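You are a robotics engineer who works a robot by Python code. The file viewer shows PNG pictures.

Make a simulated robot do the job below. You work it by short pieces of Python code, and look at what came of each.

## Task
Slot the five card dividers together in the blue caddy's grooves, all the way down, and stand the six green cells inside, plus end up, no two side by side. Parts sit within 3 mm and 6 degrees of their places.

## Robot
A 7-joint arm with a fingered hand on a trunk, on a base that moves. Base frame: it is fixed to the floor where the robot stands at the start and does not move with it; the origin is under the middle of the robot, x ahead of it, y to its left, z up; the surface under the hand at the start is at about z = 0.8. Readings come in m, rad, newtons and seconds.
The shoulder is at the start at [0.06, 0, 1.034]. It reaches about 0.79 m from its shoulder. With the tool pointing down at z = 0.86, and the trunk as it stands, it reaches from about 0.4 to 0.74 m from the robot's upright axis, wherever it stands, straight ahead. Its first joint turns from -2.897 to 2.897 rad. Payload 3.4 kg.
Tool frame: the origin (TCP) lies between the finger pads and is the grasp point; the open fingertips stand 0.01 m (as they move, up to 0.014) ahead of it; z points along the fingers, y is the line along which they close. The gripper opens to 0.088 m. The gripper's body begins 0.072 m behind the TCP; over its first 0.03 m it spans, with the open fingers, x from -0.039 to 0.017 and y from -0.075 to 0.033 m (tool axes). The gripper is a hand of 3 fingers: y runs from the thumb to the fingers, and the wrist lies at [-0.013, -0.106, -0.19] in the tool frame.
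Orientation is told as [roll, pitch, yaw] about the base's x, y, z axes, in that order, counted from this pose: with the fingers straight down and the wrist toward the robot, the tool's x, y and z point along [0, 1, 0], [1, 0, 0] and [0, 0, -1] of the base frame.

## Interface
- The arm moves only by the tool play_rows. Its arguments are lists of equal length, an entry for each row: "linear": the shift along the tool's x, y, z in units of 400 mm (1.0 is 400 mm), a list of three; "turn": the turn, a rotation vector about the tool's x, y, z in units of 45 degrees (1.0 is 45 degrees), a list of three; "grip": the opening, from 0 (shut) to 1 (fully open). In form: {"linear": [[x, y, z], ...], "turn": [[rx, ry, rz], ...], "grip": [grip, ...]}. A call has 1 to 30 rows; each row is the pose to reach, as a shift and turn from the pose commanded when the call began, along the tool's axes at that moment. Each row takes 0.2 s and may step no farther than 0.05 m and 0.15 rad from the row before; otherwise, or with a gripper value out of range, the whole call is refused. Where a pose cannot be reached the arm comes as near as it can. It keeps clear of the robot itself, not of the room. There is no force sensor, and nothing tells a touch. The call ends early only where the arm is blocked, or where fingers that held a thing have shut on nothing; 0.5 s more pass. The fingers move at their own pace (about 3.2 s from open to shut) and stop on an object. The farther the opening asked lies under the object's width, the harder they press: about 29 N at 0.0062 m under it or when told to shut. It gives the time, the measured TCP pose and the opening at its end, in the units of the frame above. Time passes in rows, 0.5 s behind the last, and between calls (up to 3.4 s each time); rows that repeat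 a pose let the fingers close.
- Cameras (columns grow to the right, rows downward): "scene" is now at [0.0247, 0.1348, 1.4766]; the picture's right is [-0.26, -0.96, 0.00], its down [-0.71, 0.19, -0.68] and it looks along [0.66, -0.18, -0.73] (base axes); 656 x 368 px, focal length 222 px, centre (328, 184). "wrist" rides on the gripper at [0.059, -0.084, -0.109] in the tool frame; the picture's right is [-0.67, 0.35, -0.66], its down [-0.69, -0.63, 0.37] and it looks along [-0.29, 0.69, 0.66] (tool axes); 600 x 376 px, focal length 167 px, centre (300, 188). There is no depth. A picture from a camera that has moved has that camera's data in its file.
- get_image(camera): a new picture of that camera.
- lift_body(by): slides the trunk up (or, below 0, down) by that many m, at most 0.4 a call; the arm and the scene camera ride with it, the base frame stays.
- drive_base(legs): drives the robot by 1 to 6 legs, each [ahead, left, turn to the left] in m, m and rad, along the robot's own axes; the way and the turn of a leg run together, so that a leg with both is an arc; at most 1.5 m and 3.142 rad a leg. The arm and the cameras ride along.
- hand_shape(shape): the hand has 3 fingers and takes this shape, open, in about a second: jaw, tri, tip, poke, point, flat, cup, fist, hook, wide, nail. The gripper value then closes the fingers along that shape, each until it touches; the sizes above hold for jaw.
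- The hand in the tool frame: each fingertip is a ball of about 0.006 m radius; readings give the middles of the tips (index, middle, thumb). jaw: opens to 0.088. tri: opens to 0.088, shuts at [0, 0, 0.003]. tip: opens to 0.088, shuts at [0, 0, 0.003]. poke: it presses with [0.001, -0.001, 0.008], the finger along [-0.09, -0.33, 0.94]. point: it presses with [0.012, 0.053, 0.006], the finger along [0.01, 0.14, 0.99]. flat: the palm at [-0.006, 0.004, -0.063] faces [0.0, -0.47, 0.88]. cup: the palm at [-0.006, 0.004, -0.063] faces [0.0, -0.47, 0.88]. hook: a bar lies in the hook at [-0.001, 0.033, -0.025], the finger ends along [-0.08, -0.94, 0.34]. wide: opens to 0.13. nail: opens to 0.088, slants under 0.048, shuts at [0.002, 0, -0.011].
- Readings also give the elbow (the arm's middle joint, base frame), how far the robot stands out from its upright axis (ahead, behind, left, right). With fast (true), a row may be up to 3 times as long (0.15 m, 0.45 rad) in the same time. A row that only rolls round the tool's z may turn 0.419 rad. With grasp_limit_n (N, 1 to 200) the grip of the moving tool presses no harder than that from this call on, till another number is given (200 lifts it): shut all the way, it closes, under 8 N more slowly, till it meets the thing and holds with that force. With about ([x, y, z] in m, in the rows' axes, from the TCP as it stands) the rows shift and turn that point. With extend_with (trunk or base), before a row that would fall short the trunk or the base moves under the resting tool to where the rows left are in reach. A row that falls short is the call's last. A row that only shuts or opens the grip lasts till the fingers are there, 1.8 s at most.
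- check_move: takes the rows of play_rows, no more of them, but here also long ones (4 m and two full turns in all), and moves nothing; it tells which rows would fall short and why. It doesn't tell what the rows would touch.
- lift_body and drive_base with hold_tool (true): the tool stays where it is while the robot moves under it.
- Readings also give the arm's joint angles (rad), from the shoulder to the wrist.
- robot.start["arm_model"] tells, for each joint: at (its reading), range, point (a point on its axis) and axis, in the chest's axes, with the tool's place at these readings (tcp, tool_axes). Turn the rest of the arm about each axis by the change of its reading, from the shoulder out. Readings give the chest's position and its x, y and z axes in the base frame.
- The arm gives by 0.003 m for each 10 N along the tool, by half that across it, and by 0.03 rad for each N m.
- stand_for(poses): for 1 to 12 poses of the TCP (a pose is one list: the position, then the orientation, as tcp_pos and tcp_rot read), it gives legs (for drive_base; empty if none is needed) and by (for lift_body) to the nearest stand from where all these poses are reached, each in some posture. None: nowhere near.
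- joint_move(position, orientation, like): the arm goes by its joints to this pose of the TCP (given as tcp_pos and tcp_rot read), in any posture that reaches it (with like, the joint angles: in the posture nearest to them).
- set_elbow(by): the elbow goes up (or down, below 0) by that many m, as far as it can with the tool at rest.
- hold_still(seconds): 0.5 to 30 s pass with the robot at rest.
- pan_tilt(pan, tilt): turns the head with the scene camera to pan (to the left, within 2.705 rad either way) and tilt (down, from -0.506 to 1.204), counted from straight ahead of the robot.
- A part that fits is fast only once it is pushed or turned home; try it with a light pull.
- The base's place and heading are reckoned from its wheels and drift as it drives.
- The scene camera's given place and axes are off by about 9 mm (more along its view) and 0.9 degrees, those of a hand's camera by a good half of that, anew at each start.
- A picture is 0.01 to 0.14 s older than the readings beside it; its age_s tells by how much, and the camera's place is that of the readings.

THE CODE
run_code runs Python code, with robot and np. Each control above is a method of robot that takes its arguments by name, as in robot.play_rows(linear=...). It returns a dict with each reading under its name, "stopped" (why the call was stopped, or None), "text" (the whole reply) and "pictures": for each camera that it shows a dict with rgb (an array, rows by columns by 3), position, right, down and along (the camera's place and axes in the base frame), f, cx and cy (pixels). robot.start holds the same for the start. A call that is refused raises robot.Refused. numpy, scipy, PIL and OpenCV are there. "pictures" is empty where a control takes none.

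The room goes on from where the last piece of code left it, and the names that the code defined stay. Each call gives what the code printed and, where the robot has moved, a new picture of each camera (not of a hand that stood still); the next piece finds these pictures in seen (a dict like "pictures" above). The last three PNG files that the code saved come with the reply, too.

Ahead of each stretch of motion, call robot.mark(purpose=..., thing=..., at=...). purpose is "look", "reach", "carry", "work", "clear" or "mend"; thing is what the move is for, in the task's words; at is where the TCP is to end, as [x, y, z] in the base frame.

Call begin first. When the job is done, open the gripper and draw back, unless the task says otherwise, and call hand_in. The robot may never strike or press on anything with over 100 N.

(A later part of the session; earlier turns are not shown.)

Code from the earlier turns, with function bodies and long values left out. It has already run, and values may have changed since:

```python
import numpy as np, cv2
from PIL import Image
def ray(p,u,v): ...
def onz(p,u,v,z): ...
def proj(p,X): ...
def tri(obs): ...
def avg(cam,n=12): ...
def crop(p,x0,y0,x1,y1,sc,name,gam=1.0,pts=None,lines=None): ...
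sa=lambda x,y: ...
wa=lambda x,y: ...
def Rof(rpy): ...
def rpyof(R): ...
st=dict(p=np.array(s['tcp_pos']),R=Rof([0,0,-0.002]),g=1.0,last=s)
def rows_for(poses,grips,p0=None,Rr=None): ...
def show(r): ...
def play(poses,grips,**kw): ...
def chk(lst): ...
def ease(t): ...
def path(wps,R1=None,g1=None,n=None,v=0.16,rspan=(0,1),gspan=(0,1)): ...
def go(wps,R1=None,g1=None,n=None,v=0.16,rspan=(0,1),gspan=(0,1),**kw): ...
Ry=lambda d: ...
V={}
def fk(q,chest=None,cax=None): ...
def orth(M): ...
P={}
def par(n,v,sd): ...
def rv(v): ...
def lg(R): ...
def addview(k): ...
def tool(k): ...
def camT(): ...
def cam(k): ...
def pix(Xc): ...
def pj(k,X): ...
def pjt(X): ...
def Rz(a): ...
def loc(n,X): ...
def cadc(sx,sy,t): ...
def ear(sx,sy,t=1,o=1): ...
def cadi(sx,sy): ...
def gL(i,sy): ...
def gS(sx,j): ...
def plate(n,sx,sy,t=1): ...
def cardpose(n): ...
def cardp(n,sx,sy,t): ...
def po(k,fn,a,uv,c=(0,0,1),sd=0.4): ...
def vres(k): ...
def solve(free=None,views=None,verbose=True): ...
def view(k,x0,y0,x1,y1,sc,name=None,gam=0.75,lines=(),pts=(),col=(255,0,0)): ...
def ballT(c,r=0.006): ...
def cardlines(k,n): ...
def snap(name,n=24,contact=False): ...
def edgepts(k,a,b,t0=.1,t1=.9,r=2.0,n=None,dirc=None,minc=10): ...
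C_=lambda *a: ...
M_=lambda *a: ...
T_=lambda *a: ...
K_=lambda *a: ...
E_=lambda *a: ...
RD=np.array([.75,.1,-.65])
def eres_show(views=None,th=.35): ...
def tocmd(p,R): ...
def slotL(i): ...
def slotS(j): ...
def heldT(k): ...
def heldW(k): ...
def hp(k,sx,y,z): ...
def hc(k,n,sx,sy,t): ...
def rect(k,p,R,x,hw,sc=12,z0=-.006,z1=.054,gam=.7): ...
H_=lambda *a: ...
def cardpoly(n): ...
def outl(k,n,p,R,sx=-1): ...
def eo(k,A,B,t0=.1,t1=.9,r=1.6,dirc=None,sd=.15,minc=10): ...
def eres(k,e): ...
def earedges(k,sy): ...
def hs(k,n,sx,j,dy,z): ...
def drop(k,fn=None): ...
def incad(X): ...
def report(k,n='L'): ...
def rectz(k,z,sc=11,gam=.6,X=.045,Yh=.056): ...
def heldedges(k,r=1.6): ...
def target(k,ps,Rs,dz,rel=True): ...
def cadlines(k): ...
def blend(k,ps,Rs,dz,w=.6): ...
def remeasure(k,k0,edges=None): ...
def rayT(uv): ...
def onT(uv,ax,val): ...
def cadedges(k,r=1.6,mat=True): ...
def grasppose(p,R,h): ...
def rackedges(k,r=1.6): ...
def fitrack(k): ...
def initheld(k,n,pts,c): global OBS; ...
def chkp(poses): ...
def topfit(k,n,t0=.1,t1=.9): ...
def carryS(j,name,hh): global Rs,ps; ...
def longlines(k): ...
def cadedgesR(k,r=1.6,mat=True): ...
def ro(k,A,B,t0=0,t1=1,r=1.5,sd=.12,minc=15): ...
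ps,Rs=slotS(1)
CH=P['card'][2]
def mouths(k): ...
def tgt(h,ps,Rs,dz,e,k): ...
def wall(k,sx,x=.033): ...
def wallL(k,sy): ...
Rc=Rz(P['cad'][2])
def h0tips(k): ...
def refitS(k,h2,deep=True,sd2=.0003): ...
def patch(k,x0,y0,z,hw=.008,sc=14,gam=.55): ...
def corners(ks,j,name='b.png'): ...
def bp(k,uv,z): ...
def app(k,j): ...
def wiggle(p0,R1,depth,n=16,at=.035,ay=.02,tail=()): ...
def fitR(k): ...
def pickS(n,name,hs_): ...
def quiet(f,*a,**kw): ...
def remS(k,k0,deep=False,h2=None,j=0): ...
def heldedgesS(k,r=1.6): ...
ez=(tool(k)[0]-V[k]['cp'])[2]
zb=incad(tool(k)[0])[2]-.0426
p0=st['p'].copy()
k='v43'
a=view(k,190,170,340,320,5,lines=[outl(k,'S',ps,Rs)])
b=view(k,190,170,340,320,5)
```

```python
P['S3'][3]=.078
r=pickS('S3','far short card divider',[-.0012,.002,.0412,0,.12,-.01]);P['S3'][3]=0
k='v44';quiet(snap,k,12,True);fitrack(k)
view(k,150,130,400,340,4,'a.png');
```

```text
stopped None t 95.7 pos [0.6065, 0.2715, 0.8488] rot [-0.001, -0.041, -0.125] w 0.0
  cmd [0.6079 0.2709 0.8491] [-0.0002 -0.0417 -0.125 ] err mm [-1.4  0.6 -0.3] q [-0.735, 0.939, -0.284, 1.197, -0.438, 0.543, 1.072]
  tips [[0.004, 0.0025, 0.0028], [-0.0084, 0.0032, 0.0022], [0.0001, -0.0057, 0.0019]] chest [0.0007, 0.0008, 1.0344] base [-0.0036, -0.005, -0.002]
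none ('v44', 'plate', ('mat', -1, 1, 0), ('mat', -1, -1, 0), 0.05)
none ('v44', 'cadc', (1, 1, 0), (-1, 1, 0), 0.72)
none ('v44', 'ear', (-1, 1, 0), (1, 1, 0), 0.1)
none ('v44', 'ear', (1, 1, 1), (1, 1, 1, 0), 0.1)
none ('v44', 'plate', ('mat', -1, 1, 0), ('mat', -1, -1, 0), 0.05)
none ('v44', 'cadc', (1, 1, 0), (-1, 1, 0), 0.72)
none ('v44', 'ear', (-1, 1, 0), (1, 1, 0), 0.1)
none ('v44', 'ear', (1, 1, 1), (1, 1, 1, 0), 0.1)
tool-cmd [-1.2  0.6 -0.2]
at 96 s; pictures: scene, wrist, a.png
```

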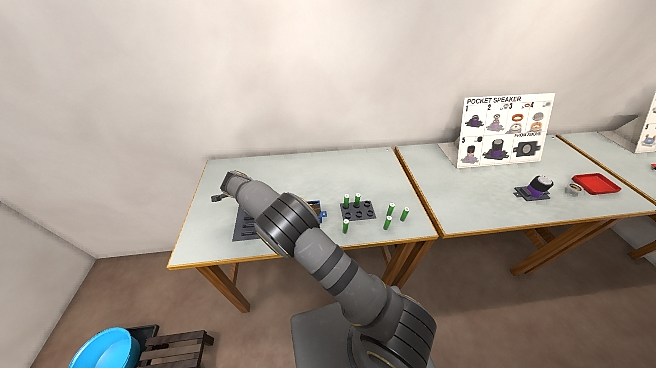

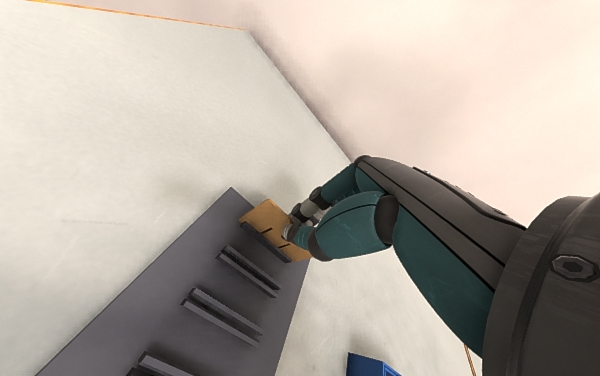

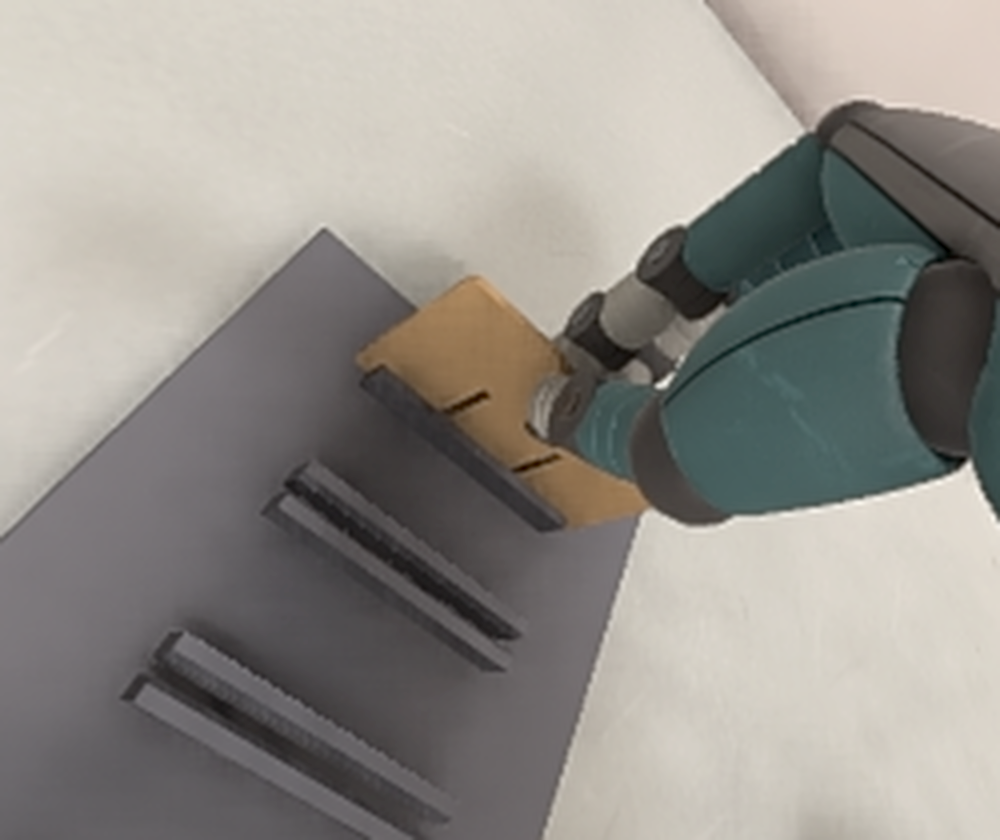

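```python
hh=[-.002,.003,.0402,0,.125,0]
r=carryS(-1,'far short card divider',hh)
k='v45';quiet(snap,k);fitR(k);hh[0]=h0tips(k);par('h'+k,hh,[.0006,.0015,.0012,.05,.08,.1])
view(k,220,180,330,290,10,'a.png',lines=[outl(k,'S',*heldW(k))]+cadlines(k)[1:2]);
```

```text
stopped None t 100.7 pos [0.4962, 0.0603, 0.9048] rot [0.005, -0.125, 1.434] w 0.0
  cmd [0.4972 0.0606 0.9057] [ 0.0003 -0.1246  1.4327] err mm [-1.  -0.3 -0.9] q [1.018, 1.073, 1.286, 1.644, -0.295, 0.944, -1.314]
  tips [[0.0057, 0.003, 0.0035], [-0.01, 0.0036, 0.0021], [0.0014, -0.0065, 0.0018]] chest [0.0007, 0.0003, 1.0349] base [-0.0036, -0.005, -0.002]
tool-cmd [ 0.2  0.8 -1.3] in caddy [ -2.7 -20.7 103.1]
at 101 s; pictures: scene, wrist, a.png
```

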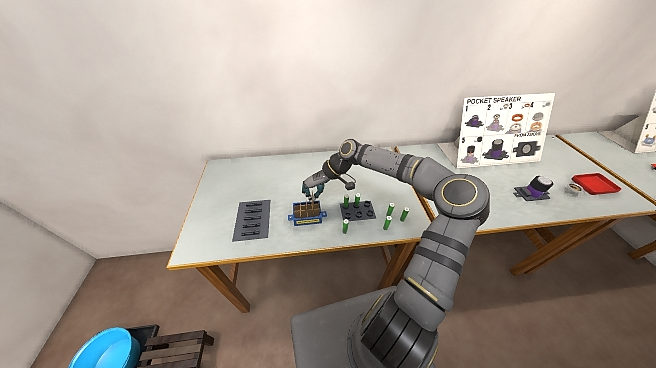

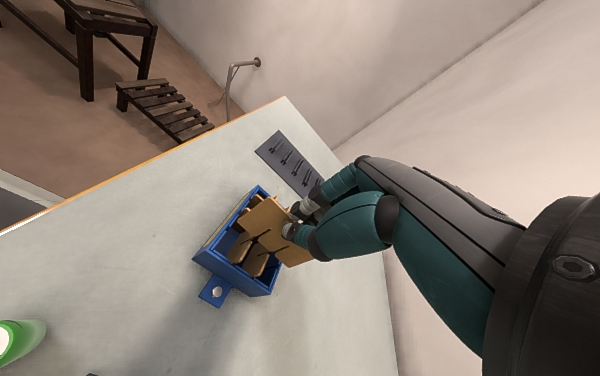

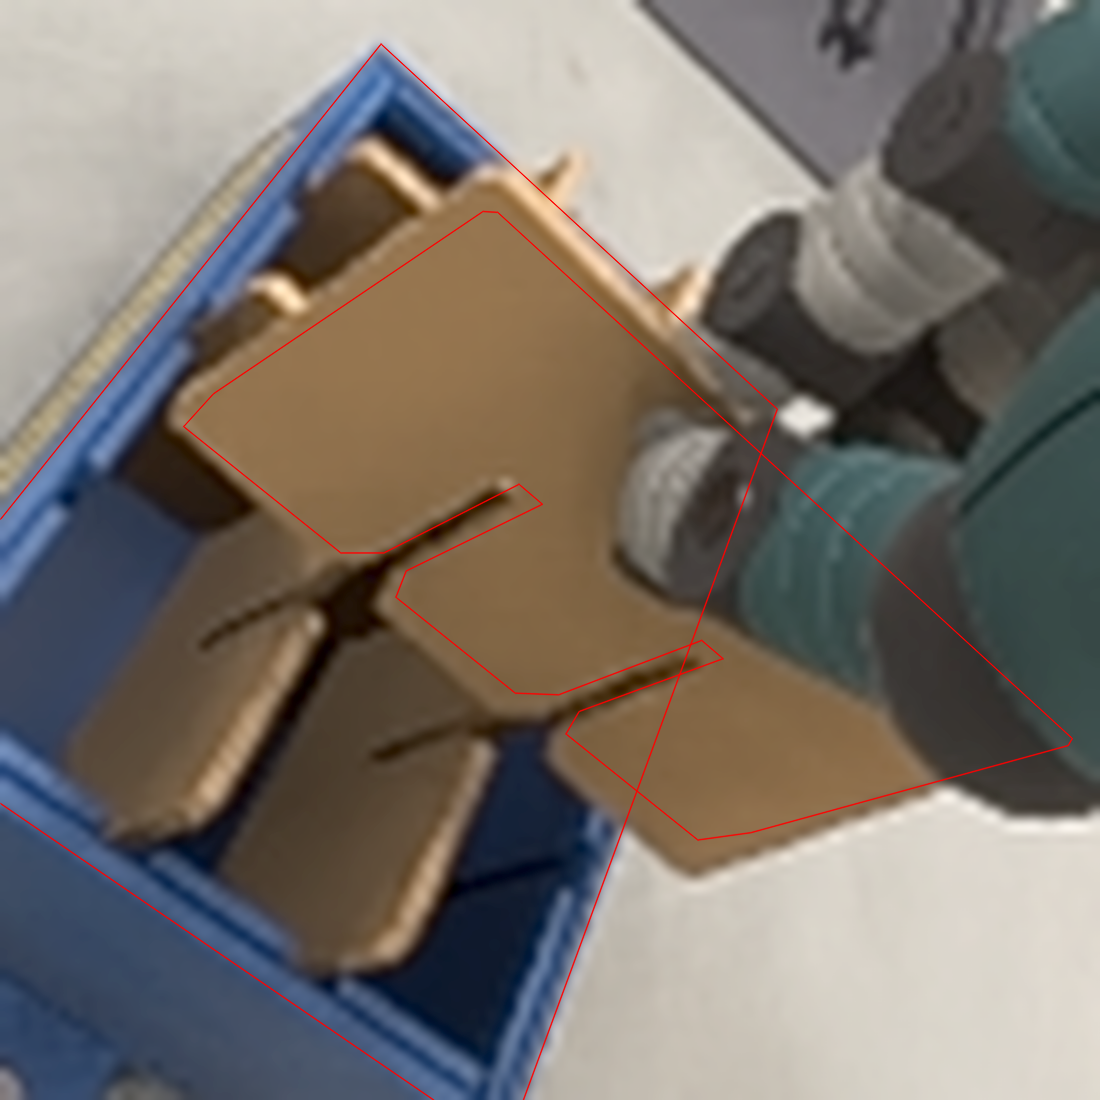

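```python
k='v45'
initheld(k,'S',[((0,1,1),(490,163)),((-1,.96,0),(163,415)),((-1,-.96,0),(686,878))],(220,180,10))
for r_ in(1.8,1.3):heldedgesS(k,r_);solve(['h'+k],[k],r_<1.5)
eres_show([k],.3);report(k,'S')
view(k,220,180,330,290,10,'a.png',lines=[outl(k,'S',*heldW(k))]);
H,RH=blend('v45',ps,Rs,CH-.001,.85);print(H,rpyof(RH));chkp([(H,RH),(H-[0,0,.033],RH)])
```

```text
init [-0.0025  0.0012  0.0399 -0.0192  0.183  -0.0654]
cost 18.24338646857735 80
hv45 [-0.0022  0.0014  0.04   -0.0157  0.1948 -0.067 ] +- [0.0005 0.0002 0.0005 0.0078 0.0053 0.0058]
bottom [array([-36. , -22.9,  59.6]), array([ 33.7, -27.8,  60.3])]
top [array([-36.2, -19.5, 107.9]), array([ 33.4, -24.4, 108.6])]
[0.4985 0.06   0.8981] [ 0.0062 -0.1953  1.502 ]
every row is in reach
fingertips at the last pose, as now bent (base frame): [[0.493, 0.065, 0.86], [0.509, 0.063, 0.861], [0.497, 0.055, 0.86]]
at 101 s; pictures: scene, wrist, a.png
```

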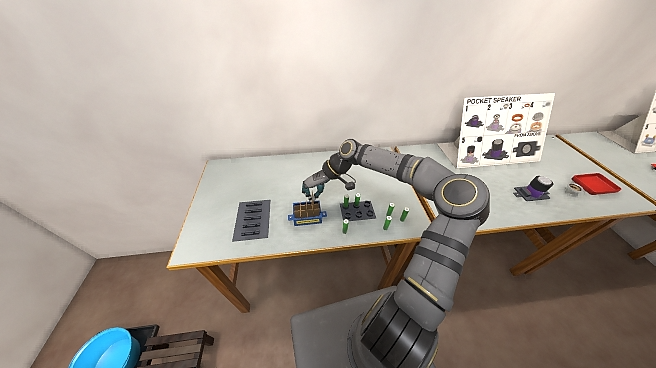

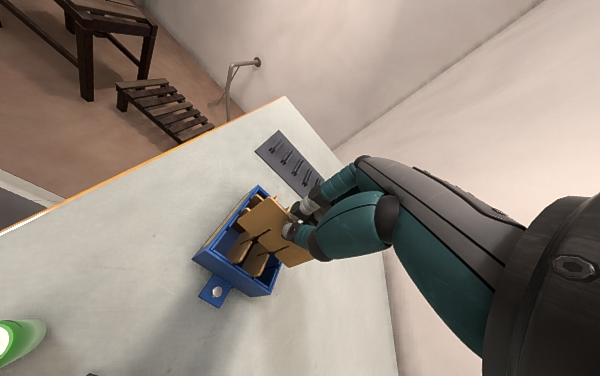

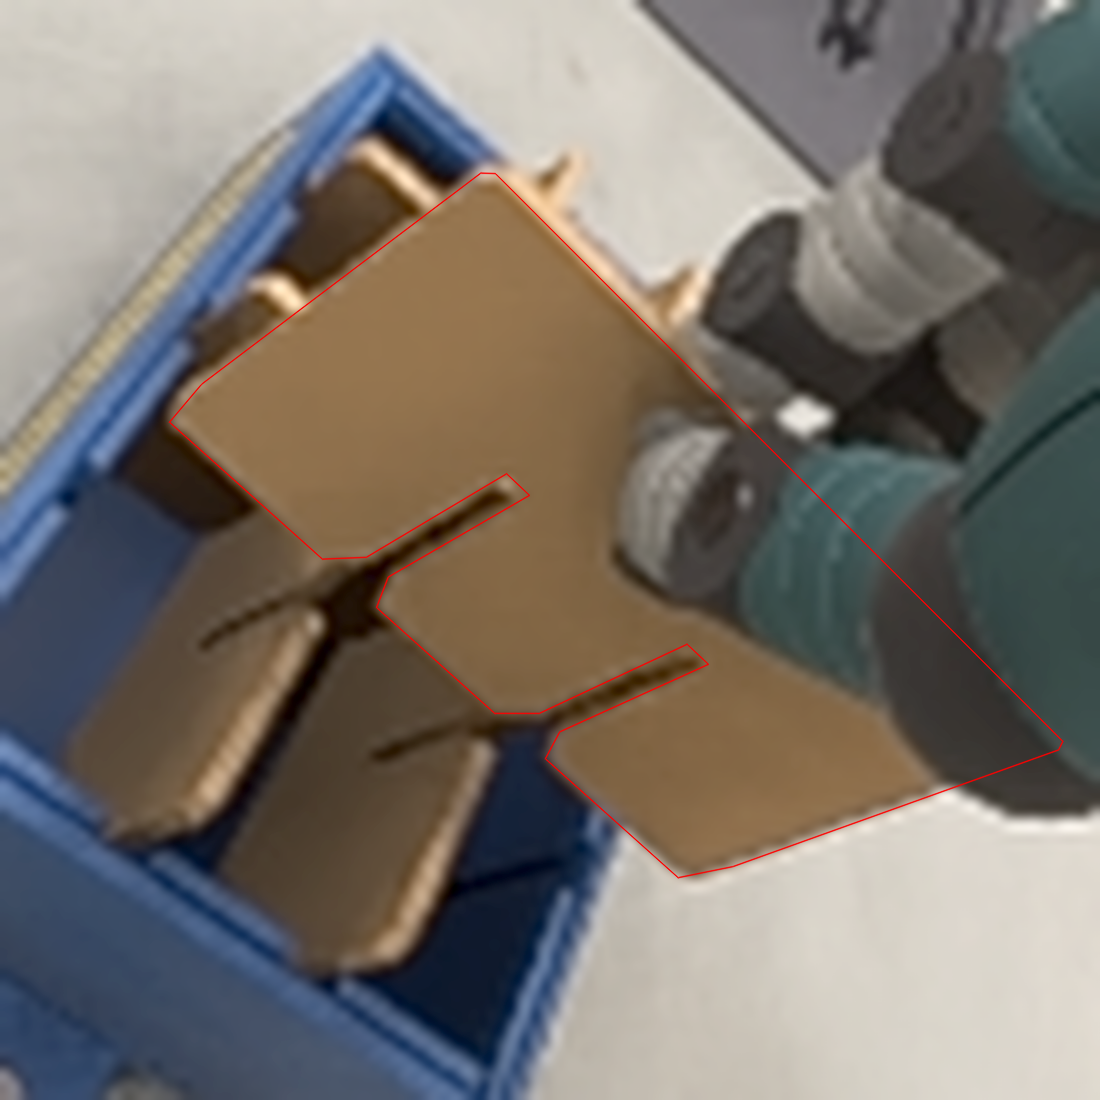

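```python
r=go([H+[0,0,.003],H],RH,n=5,rspan=(0,.65))
remS('v46','v45')
```

```text
stopped None t 102.2 pos [0.4996, 0.0608, 0.8954] rot [0.004, -0.194, 1.506] w 0.0
  cmd [0.4985 0.06   0.8981] [ 0.0062 -0.1953  1.502 ] err mm [ 1.1  0.8 -2.7] q [1.007, 1.166, 1.29, 1.583, -0.286, 1.009, -1.414]
  tips [[0.008, 0.0021, 0.0022], [-0.01, 0.0036, 0.0021], [0.0014, -0.0065, 0.0018]] chest [0.0006, 0.0003, 1.0349] base [-0.0036, -0.005, -0.002]
tool-cmd [ 1.4  0.8 -1.4] in caddy [ -0.2 -20.9  95.4]
[-0.0025  0.0012  0.0401 -0.0051  0.1975 -0.0284] 8 edges
bottom [array([-33.8, -24.3,  51.9]), array([ 36. , -21.4,  51.8])]
top [array([-33.8, -24.1, 100.4]), array([ 36. , -21.2, 100.3])]
at 102 s; pictures: scene, wrist, a.png
```

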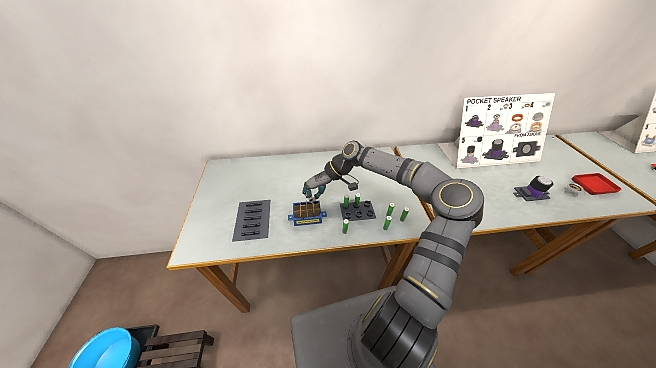

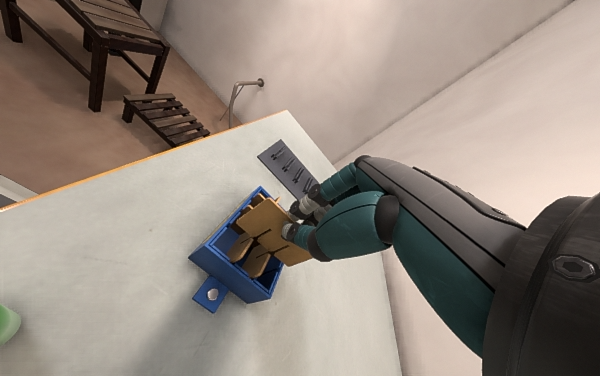

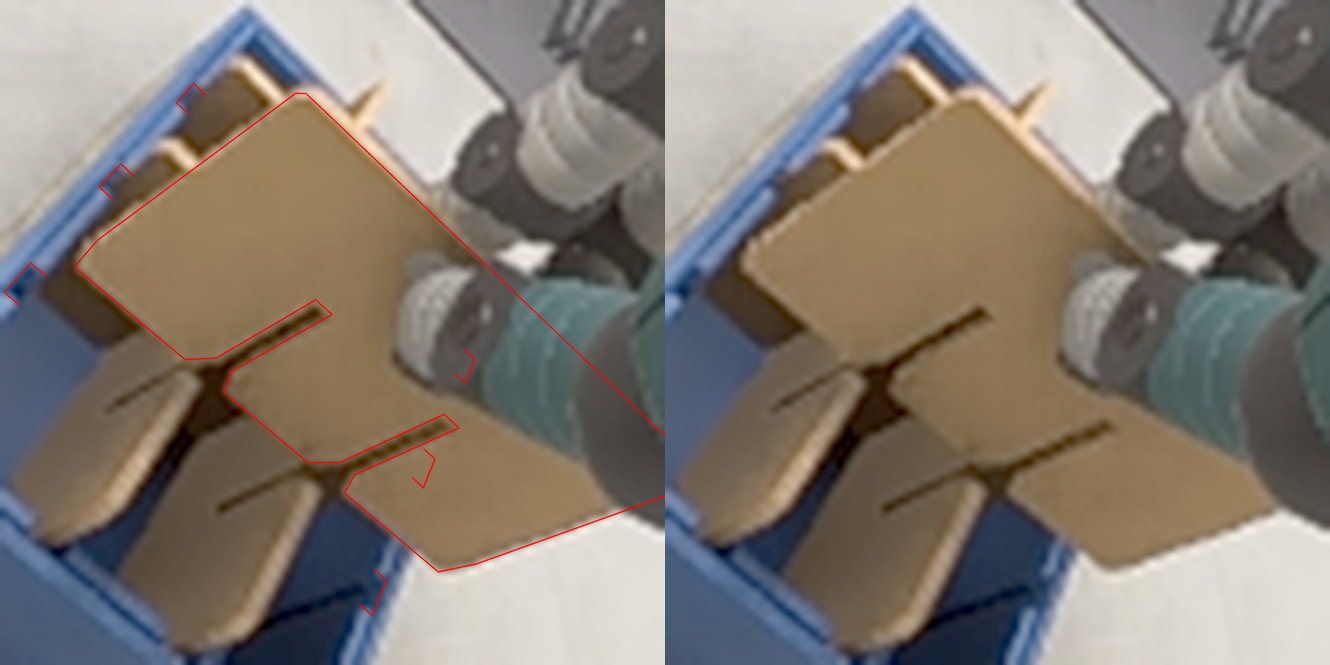

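```python
H,RH=target('v46',ps+Rc@[.0002,.0001,0],Rs,.0367-P['cadd'][3]);print(H-st['p'],rpyof(RH))
r=go([np.r_[H[:2],st['p'][2]-.002],H],RH,n=6,rspan=(0,.45))
remS('v47','v46',True);corners(('v46','v47'),-1);app('v47',0);print(incad(cam('v47')[0]))
```

```text
[-0.0008  0.0003 -0.0152] [ 0.0049 -0.1993  1.4605]
stopped None t 103.8 pos [0.4978, 0.0598, 0.8805] rot [0.003, -0.198, 1.463] w 0.0
  cmd [0.4977 0.0603 0.8829] [ 0.0049 -0.1993  1.4605] err mm [ 0.1 -0.5 -2.4] q [1.026, 1.176, 1.267, 1.627, -0.291, 0.937, -1.408]
  tips [[0.0051, 0.0037, 0.004], [-0.0079, 0.0029, 0.0032], [-0.0001, -0.006, 0.0022]] chest [0.0007, 0.0003, 1.0349] base [-0.0036, -0.005, -0.002]
tool-cmd [ 0.8  0.3 -1.2] in caddy [ -1.5 -21.2  80.4]
('v47', 'cadc', (-1, -1, 0), (1, -1, 0), 0.7) [ 0.69 -0.05]
[-0.0025  0.0013  0.0402  0.0017  0.1876 -0.0409] 5 edges
('v47', 'cadc', (-1, -1, 0), (1, -1, 0), 0.7) [ 0.69 -0.05]
('v47', 'hc', ('v47', 'S', -1, 1, 0), ('v47', 'S', -1, -1, 0), 0.78) [ 0.71 -0.31]
bottom [array([-35.3, -22.2,  37.1]), array([ 34.5, -23.1,  36.5])]
top [array([-35. , -22.7,  85.5]), array([ 34.9, -23.7,  85. ])]
v47 apparent y near/far [np.float64(-24.09), np.float64(-24.91)] tool z 80.38 tool y -21.24
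[-0.0574 -0.1165  0.1689]
at 104 s; pictures: scene, wrist, a.png, b.png
```

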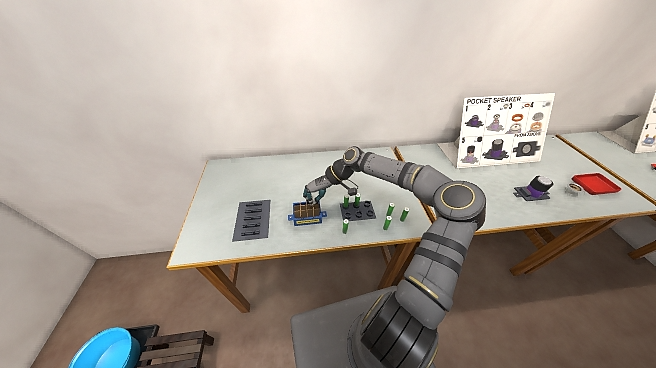

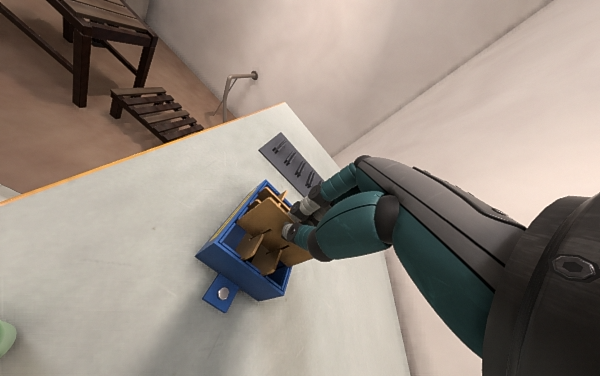

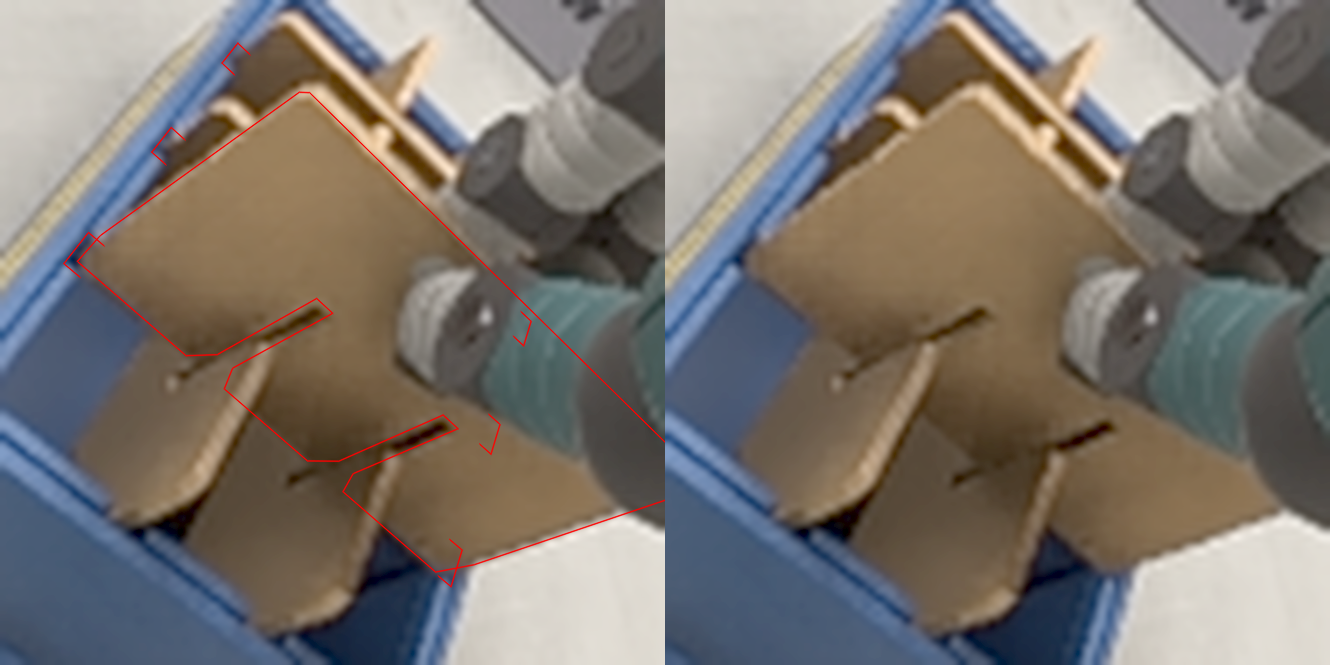

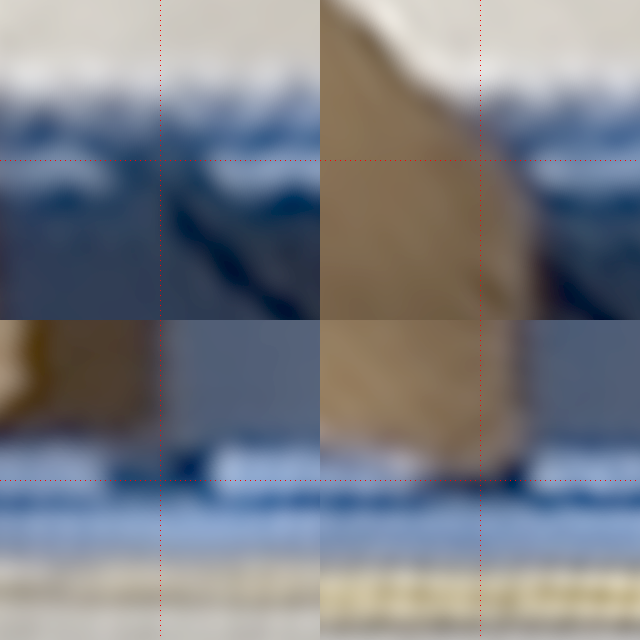

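```python
robot.mark(purpose='work',thing='far short card divider',at=(st['p']-[0,0,.018]).tolist())
r=wiggle(st['p']+Rc@[0,0,-.0012],rv(Rc@[-.003,0,0])@Rz(.011)@st['R'],.0022,12,tail=(.0008,))
remS('v48','v47',True);corners(('v47','v48'),-1);app('v48',0)
```

```text
stopped None t 106.9 pos [0.4965, 0.0609, 0.8786] rot [0.0, -0.194, 1.473] w 0.0
  cmd [0.4977 0.0603 0.8787] [ 0.005  -0.1963  1.4715] err mm [-1.2  0.6 -0.1] q [1.019, 1.178, 1.26, 1.625, -0.291, 0.941, -1.419]
  tips [[0.0061, 0.0017, 0.0032], [-0.0061, 0.003, 0.0027], [0.0, -0.0055, 0.0017]] chest [-0.0014, -0.0004, 1.0356] base [-0.0036, -0.005, -0.002]
tool-cmd [-0.2  0.6  0.1] in caddy [ -2.6 -21.1  77.5]
('v48', 'cadc', (-1, -1, 0), (1, -1, 0), 0.7) [ 0.86 -0.13]
[-0.002   0.0016  0.0403  0.004   0.1584 -0.0644] 4 edges
('v48', 'cadc', (-1, -1, 0), (1, -1, 0), 0.7) [ 0.86 -0.13]
('v48', 'hc', ('v48', 'S', -1, 1, 1), ('v48', 'S', -1, -1, 1), 0.04) [-0.44  0.99]
('v48', 'hc', ('v48', 'S', -1, -1, 0), ('v48', 'S', -1, -1, 1), 0.2) [ 0.14 -0.42]
bottom [array([-36.3, -20.3,  34.3]), array([ 33.5, -22. ,  33.5])]
top [array([-35.8, -22. ,  82.8]), array([ 34. , -23.7,  81.9])]
v48 apparent y near/far [np.float64(-23.82), np.float64(-26.24)] tool z 77.48 tool y -21.11
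at 107 s; pictures: scene, wrist, a.png, b.png
```

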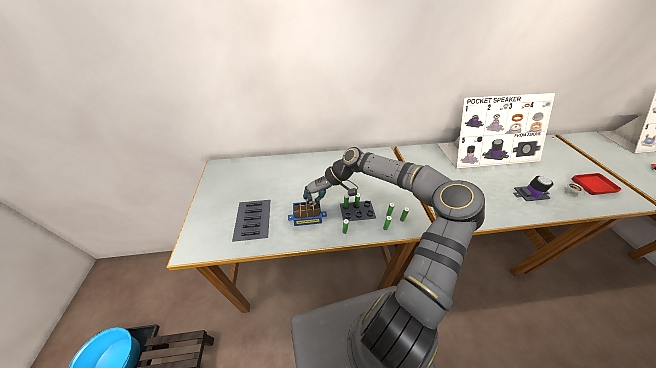

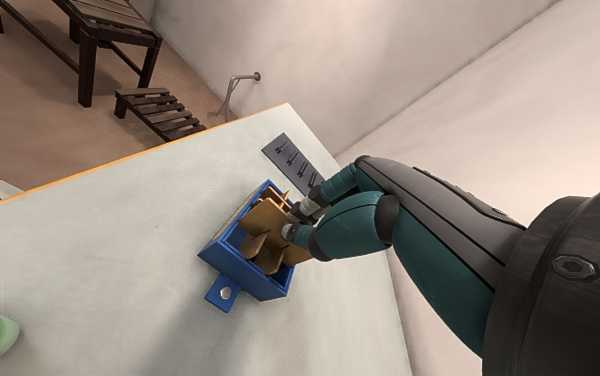

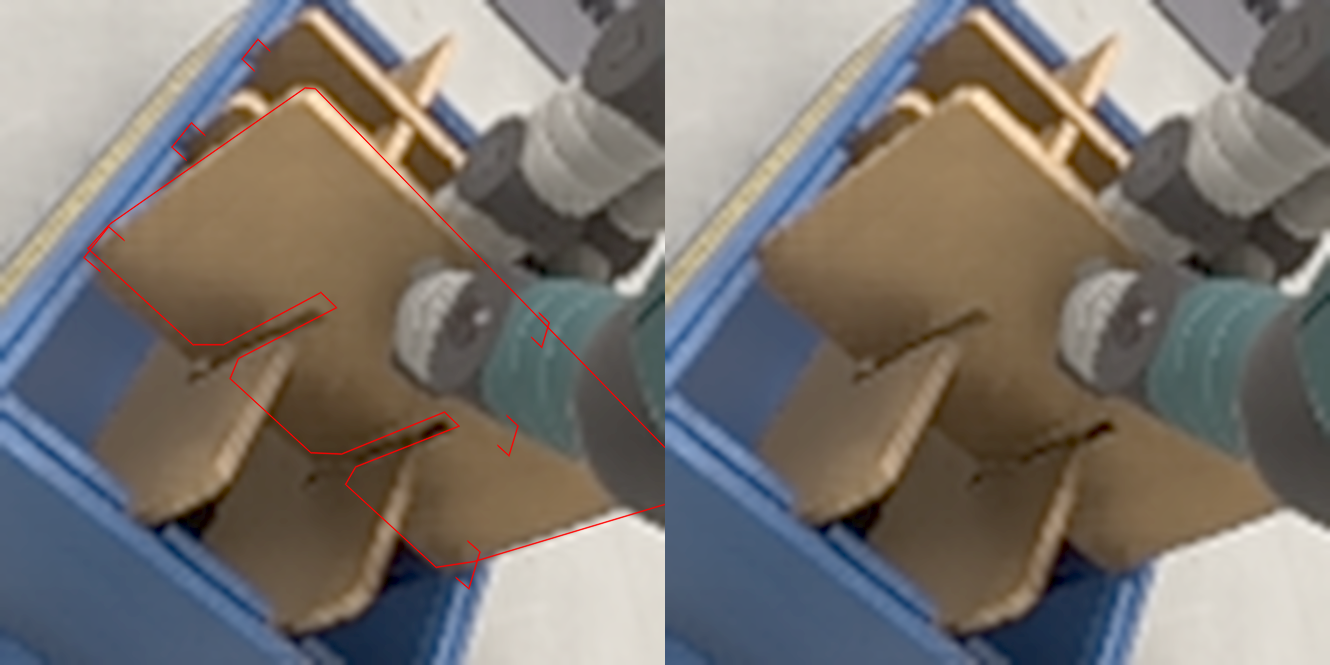

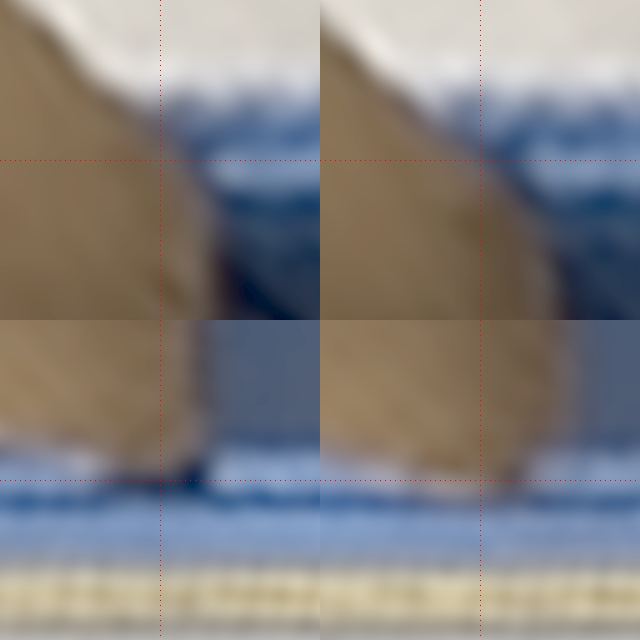

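```python
k='v48';print(V[k]['tips'],h0tips(k))
par('h'+k,[-.0023,.0015,.0401,0,.19,-.04],[.0005,.001,.0004,.05,.05,.05])
c=(225,185,7)
initheld(k,'S',[((0,1,1),(968-665,84)),((-1,-.96,0),(1108-665,570))],c)
drop(k,('hc','hs'))
for r_ in(1.5,1.2):
    eo(k,H_(k,'S',-1,1,0),H_(k,'S',-1,-1,0),.07,.2,r=r_,dirc=RD,sd=.25);eo(k,H_(k,'S',-1,1,0),H_(k,'S',-1,-1,0),.8,.93,r=r_,dirc=RD,sd=.25)
    ro(k,H_(k,'S',0,1,1),H_(k,'S',0,-1,1),.05,.4,r=r_)
    eo(k,H_(k,'S',1,1,0),H_(k,'S',1,1,1),.25,.5,r=r_,dirc=RD,sd=.2);eo(k,H_(k,'S',-1,-1,0),H_(k,'S',-1,-1,1),.25,.55,r=r_)
    for j in(.5,-.5):ro(k,(hs,k,'S',-1,j,0,.017),(hs,k,'S',-1,j,0,.024),r=r_,sd=.3)
    solve(['h'+k],[k],False)
print(P['h'+k]);eres_show([k],.3);report(k,'S')
view(k,225,190,320,280,12,'a.png',gam=.6,lines=mouths(k)+[outl(k,'S',*heldW(k))]);
Image.fromarray(np.vstack([np.hstack([patch(kk,x,j*.02265,.0381,sc=16) for kk,j in(('v23',1),('v29',1),('v32',1),('v40',0),('v48',-1))]) for x in(.035,-.035)])).save('b.png')
```

```text
[[ 0.0061  0.0017  0.0032]
 [-0.0061  0.003   0.0027]
 [ 0.     -0.0055  0.0017]] -0.0022749999999999997
init [-0.0021  0.0014  0.0403 -0.0045  0.1648 -0.0563]
none ('v48', 'hc', ('v48', 'S', -1, 1, 0), ('v48', 'S', -1, -1, 0), 0.8)
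none ('v48', 'hc', ('v48', 'S', -1, 1, 0), ('v48', 'S', -1, -1, 0), 0.8)
[-0.0025  0.0012  0.0402 -0.0164  0.1845 -0.0253]
('v48', 'cadc', (-1, -1, 0), (1, -1, 0), 0.7) [ 0.86 -0.13]
bottom [array([-35.7, -23. ,  33.4]), array([ 34.1, -22.2,  34.3])]
top [array([-36.4, -23.5,  81.9]), array([ 33.5, -22.6,  82.8])]
at 107 s; pictures: a.png, b.png
```

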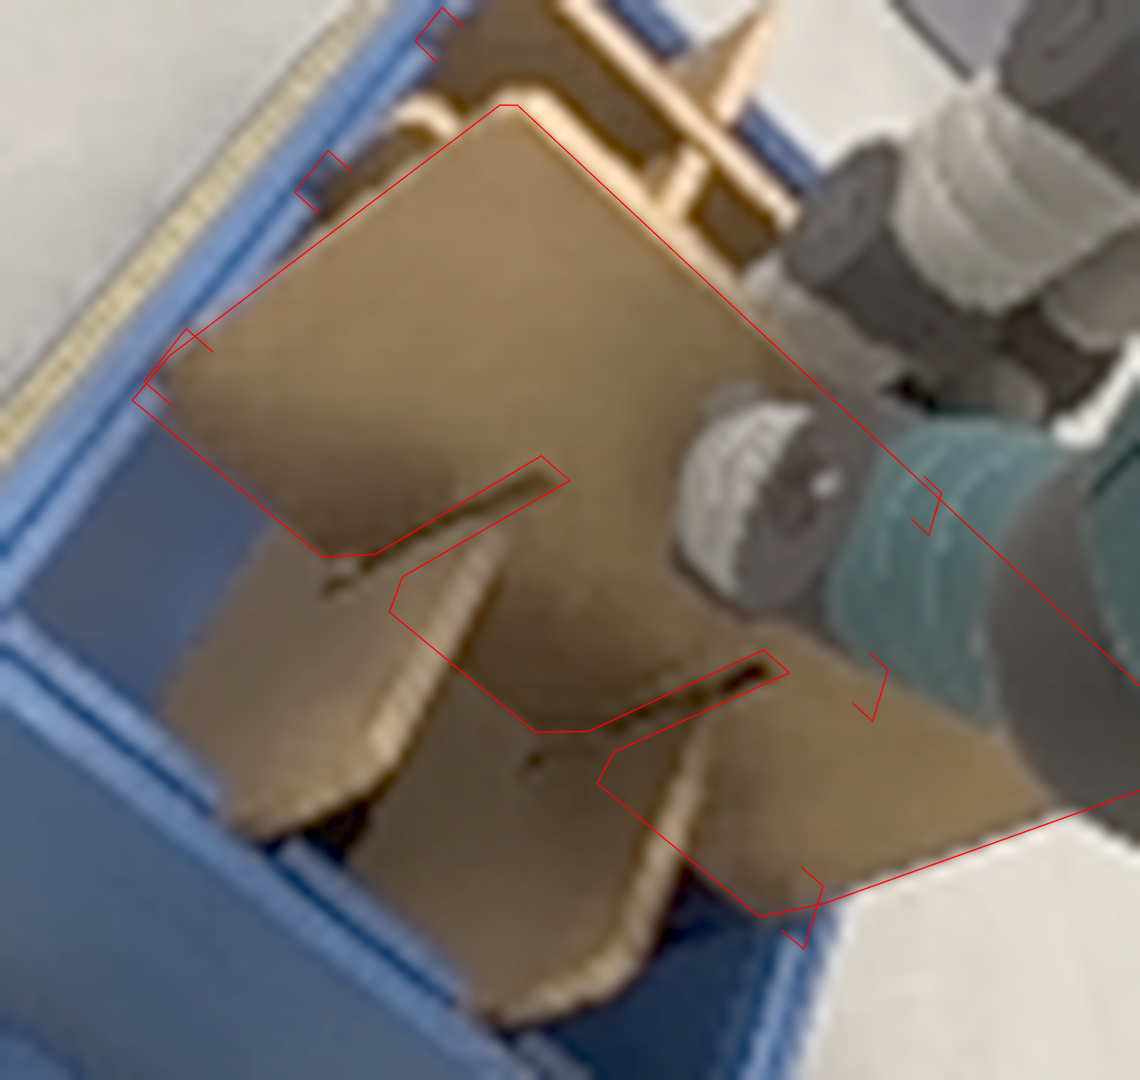

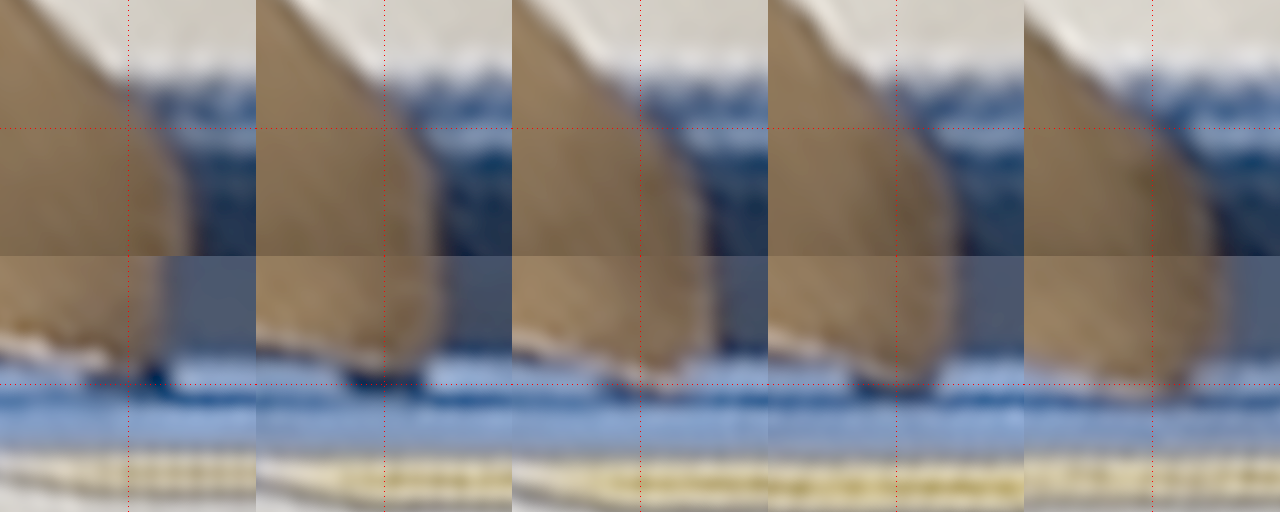

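```python
r=wiggle(st['p']+Rc@[.0005,0,.001],rv(Rc@[-.004,0,0])@Rz(-.012)@st['R'],.0012,8,at=-.035,ay=-.025,tail=(.0006,.0014))
def remD(k,k0):
    quiet(snap,k,contact=True);fitR(k);pr=P['h'+k0].copy();pr[0]=(h0tips(k)+pr[0])/2
    par('h'+k,pr,[.0005,.001,.0003,.03,.03,.04])
    for r_ in(2,1.5,1.2):
        drop(k,('hc','hs'))
        quiet(eo,k,H_(k,'S',-1,1,0),H_(k,'S',-1,-1,0),.07,.2,r=r_,dirc=RD,sd=.25);quiet(eo,k,H_(k,'S',-1,1,0),H_(k,'S',-1,-1,0),.8,.93,r=r_,sd=.3)
        quiet(eo,k,H_(k,'S',-1,1,1),H_(k,'S',-1,-1,1),.04,.4,r=1.2,sd=.2,minc=15)
        quiet(eo,k,H_(k,'S',1,1,0),H_(k,'S',1,1,1),.25,.5,r=r_,dirc=RD,sd=.2);quiet(eo,k,H_(k,'S',-1,-1,0),H_(k,'S',-1,-1,1),.25,.55,r=r_)
        solve(['h'+k],[k],False)
    print(P['h'+k]);eres_show([k],.4);report(k,'S')
    a=view(k,225,185,320,280,7,gam=.6,lines=mouths(k)+[outl(k,'S',*heldW(k))]);b=view(k,225,185,320,280,7,gam=.6)
    Image.fromarray(np.hstack([a,b])).save('a.png')
remD('v49','v48');corners(('v48','v49'),-1)
```

```text
stopped None t 109.2 pos [0.4988, 0.0606, 0.8751] rot [0.004, -0.191, 1.462] w 0.0
  cmd [0.4982 0.0602 0.8771] [ 0.0051 -0.1923  1.4595] err mm [ 0.6  0.4 -2. ] q [1.014, 1.176, 1.25, 1.623, -0.29, 0.932, -1.414]
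  tips [[0.0041, 0.0029, 0.0042], [-0.0061, 0.003, 0.0027], [0.0, -0.0055, 0.0017]] chest [-0.0014, -0.0003, 1.0356] base [-0.0036, -0.005, -0.002]
tool-cmd [ 0.2  0.7 -1.3] in caddy [ -1.6 -21.   74.5]
[-0.0023  0.0011  0.0402 -0.0014  0.1877 -0.0444]
('v49', 'hc', ('v49', 'S', -1, 1, 0), ('v49', 'S', -1, -1, 0), 0.8) [-0.41  0.63]
bottom [array([-35.7, -22. ,  31.2]), array([ 34.1, -23.2,  30.6])]
top [array([-35.3, -22.1,  79.7]), array([ 34.5, -23.2,  79.1])]
at 109 s; pictures: scene, wrist, a.png, b.png
```

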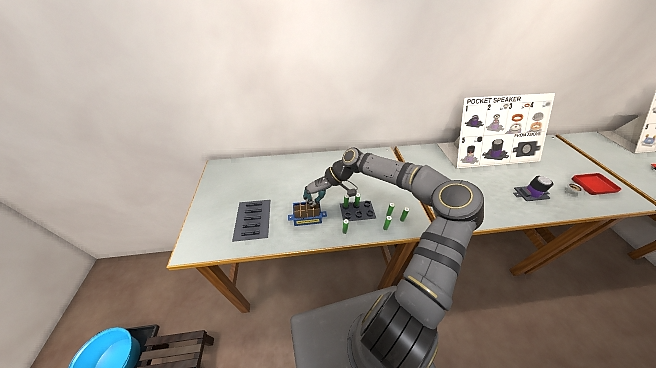

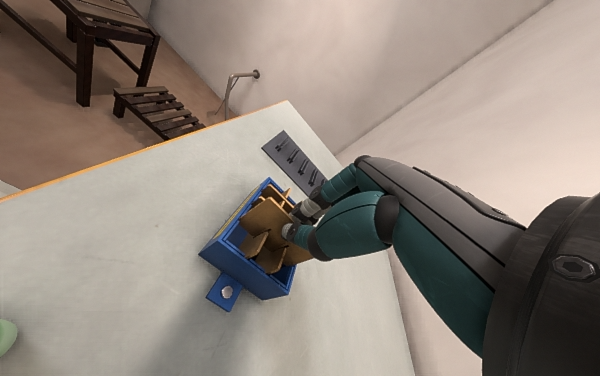

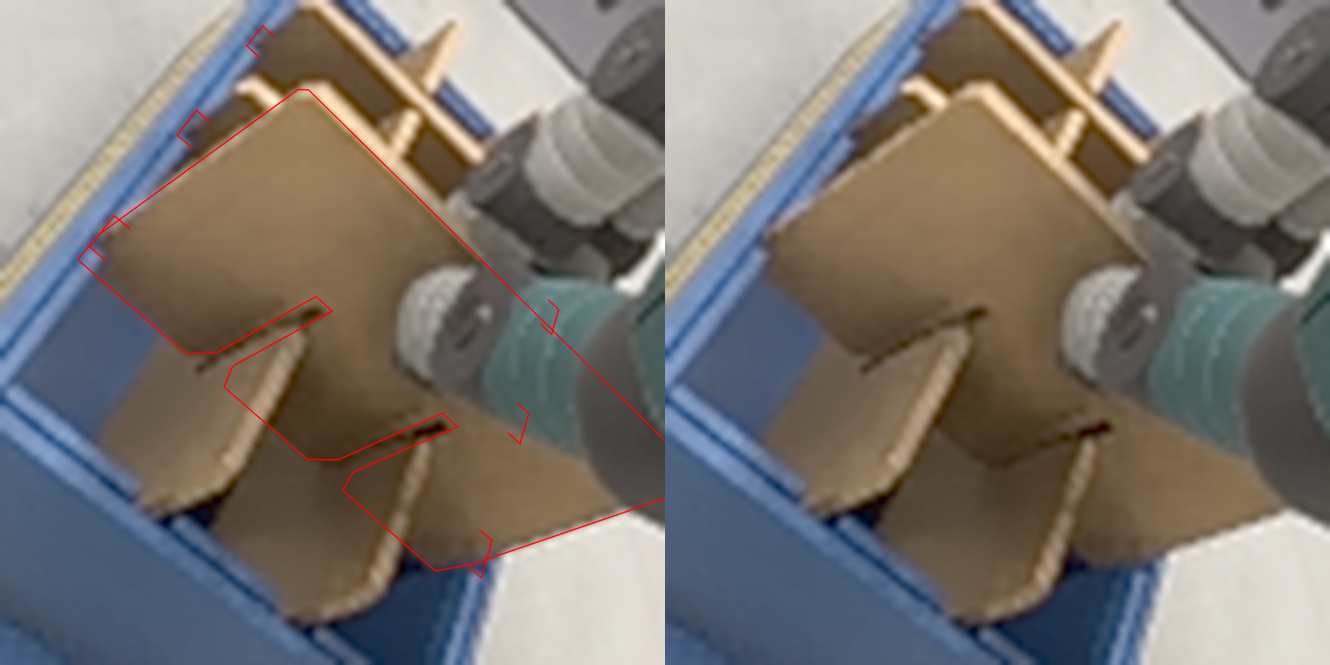

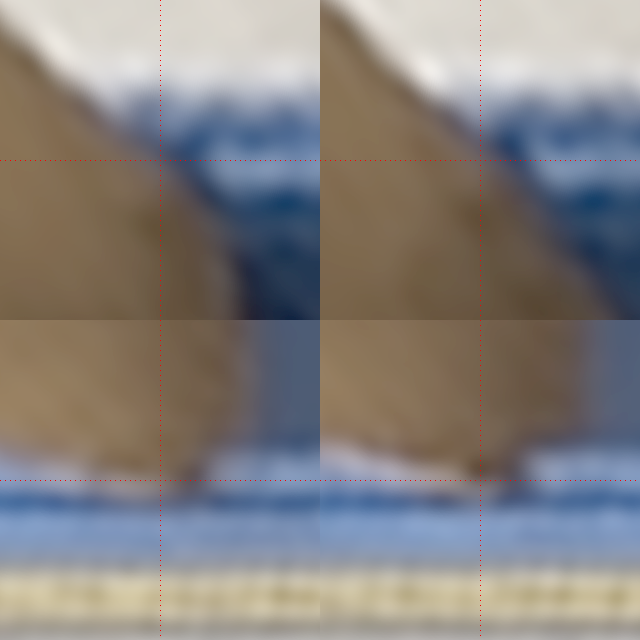

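```python
r=go([st['p']+Rc@[.0003,0,-.0118]],n=5)
k='v50';quiet(snap,k,12,contact=True);fitR(k)
ez=(tool(k)[0]-V[k]['cp'])[2]
if ez<.0003:
    p0=st['p'].copy()
    robot.mark(purpose='clear',thing='far short card divider',at=(p0+[0,0,.02]).tolist())
    r=play([(p0,st['R'])],[0.14])
    k='v51';quiet(snap,k,contact=True);fitR(k)
a=view(k,190,160,340,320,5,lines=[outl(k,'S',ps,Rs)]);b=view(k,190,160,340,320,5)
Image.fromarray(np.hstack([a,b])).save('a.png')
```

```text
stopped None t 110.7 pos [0.4985, 0.0597, 0.8639] rot [0.004, -0.191, 1.462] w 0.0
  cmd [0.4985 0.0602 0.8653] [ 0.0051 -0.1923  1.4595] err mm [ 0.  -0.5 -1.4] q [1.004, 1.197, 1.23, 1.62, -0.3, 0.916, -1.428]
  tips [[0.0041, 0.0029, 0.0042], [-0.0061, 0.003, 0.0027], [0.0, -0.0055, 0.0017]] chest [-0.0015, -0.0004, 1.0356] base [-0.0036, -0.005, -0.002]
tool-cmd [ 0.7  0.7 -1.1] in caddy [ -0.9 -20.9  62.9]
stopped None t 111.8 pos [0.4984, 0.0599, 0.8637] rot [0.004, -0.191, 1.462] w 0.0127
  cmd [0.4985 0.0602 0.8653] [ 0.0051 -0.1923  1.4595] err mm [-0.1 -0.3 -1.6] q [1.005, 1.197, 1.23, 1.621, -0.3, 0.915, -1.428]
  tips [[0.0037, 0.0136, 0.0046], [-0.0076, 0.013, 0.0043], [0.0003, -0.0141, 0.0027]] chest [-0.0014, -0.0003, 1.0356] base [-0.0036, -0.005, -0.002]
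tool-cmd [ 0.6  0.9 -1.5] in caddy [ -1.  -20.7  62.4]
at 112 s; pictures: scene, wrist, a.png
```

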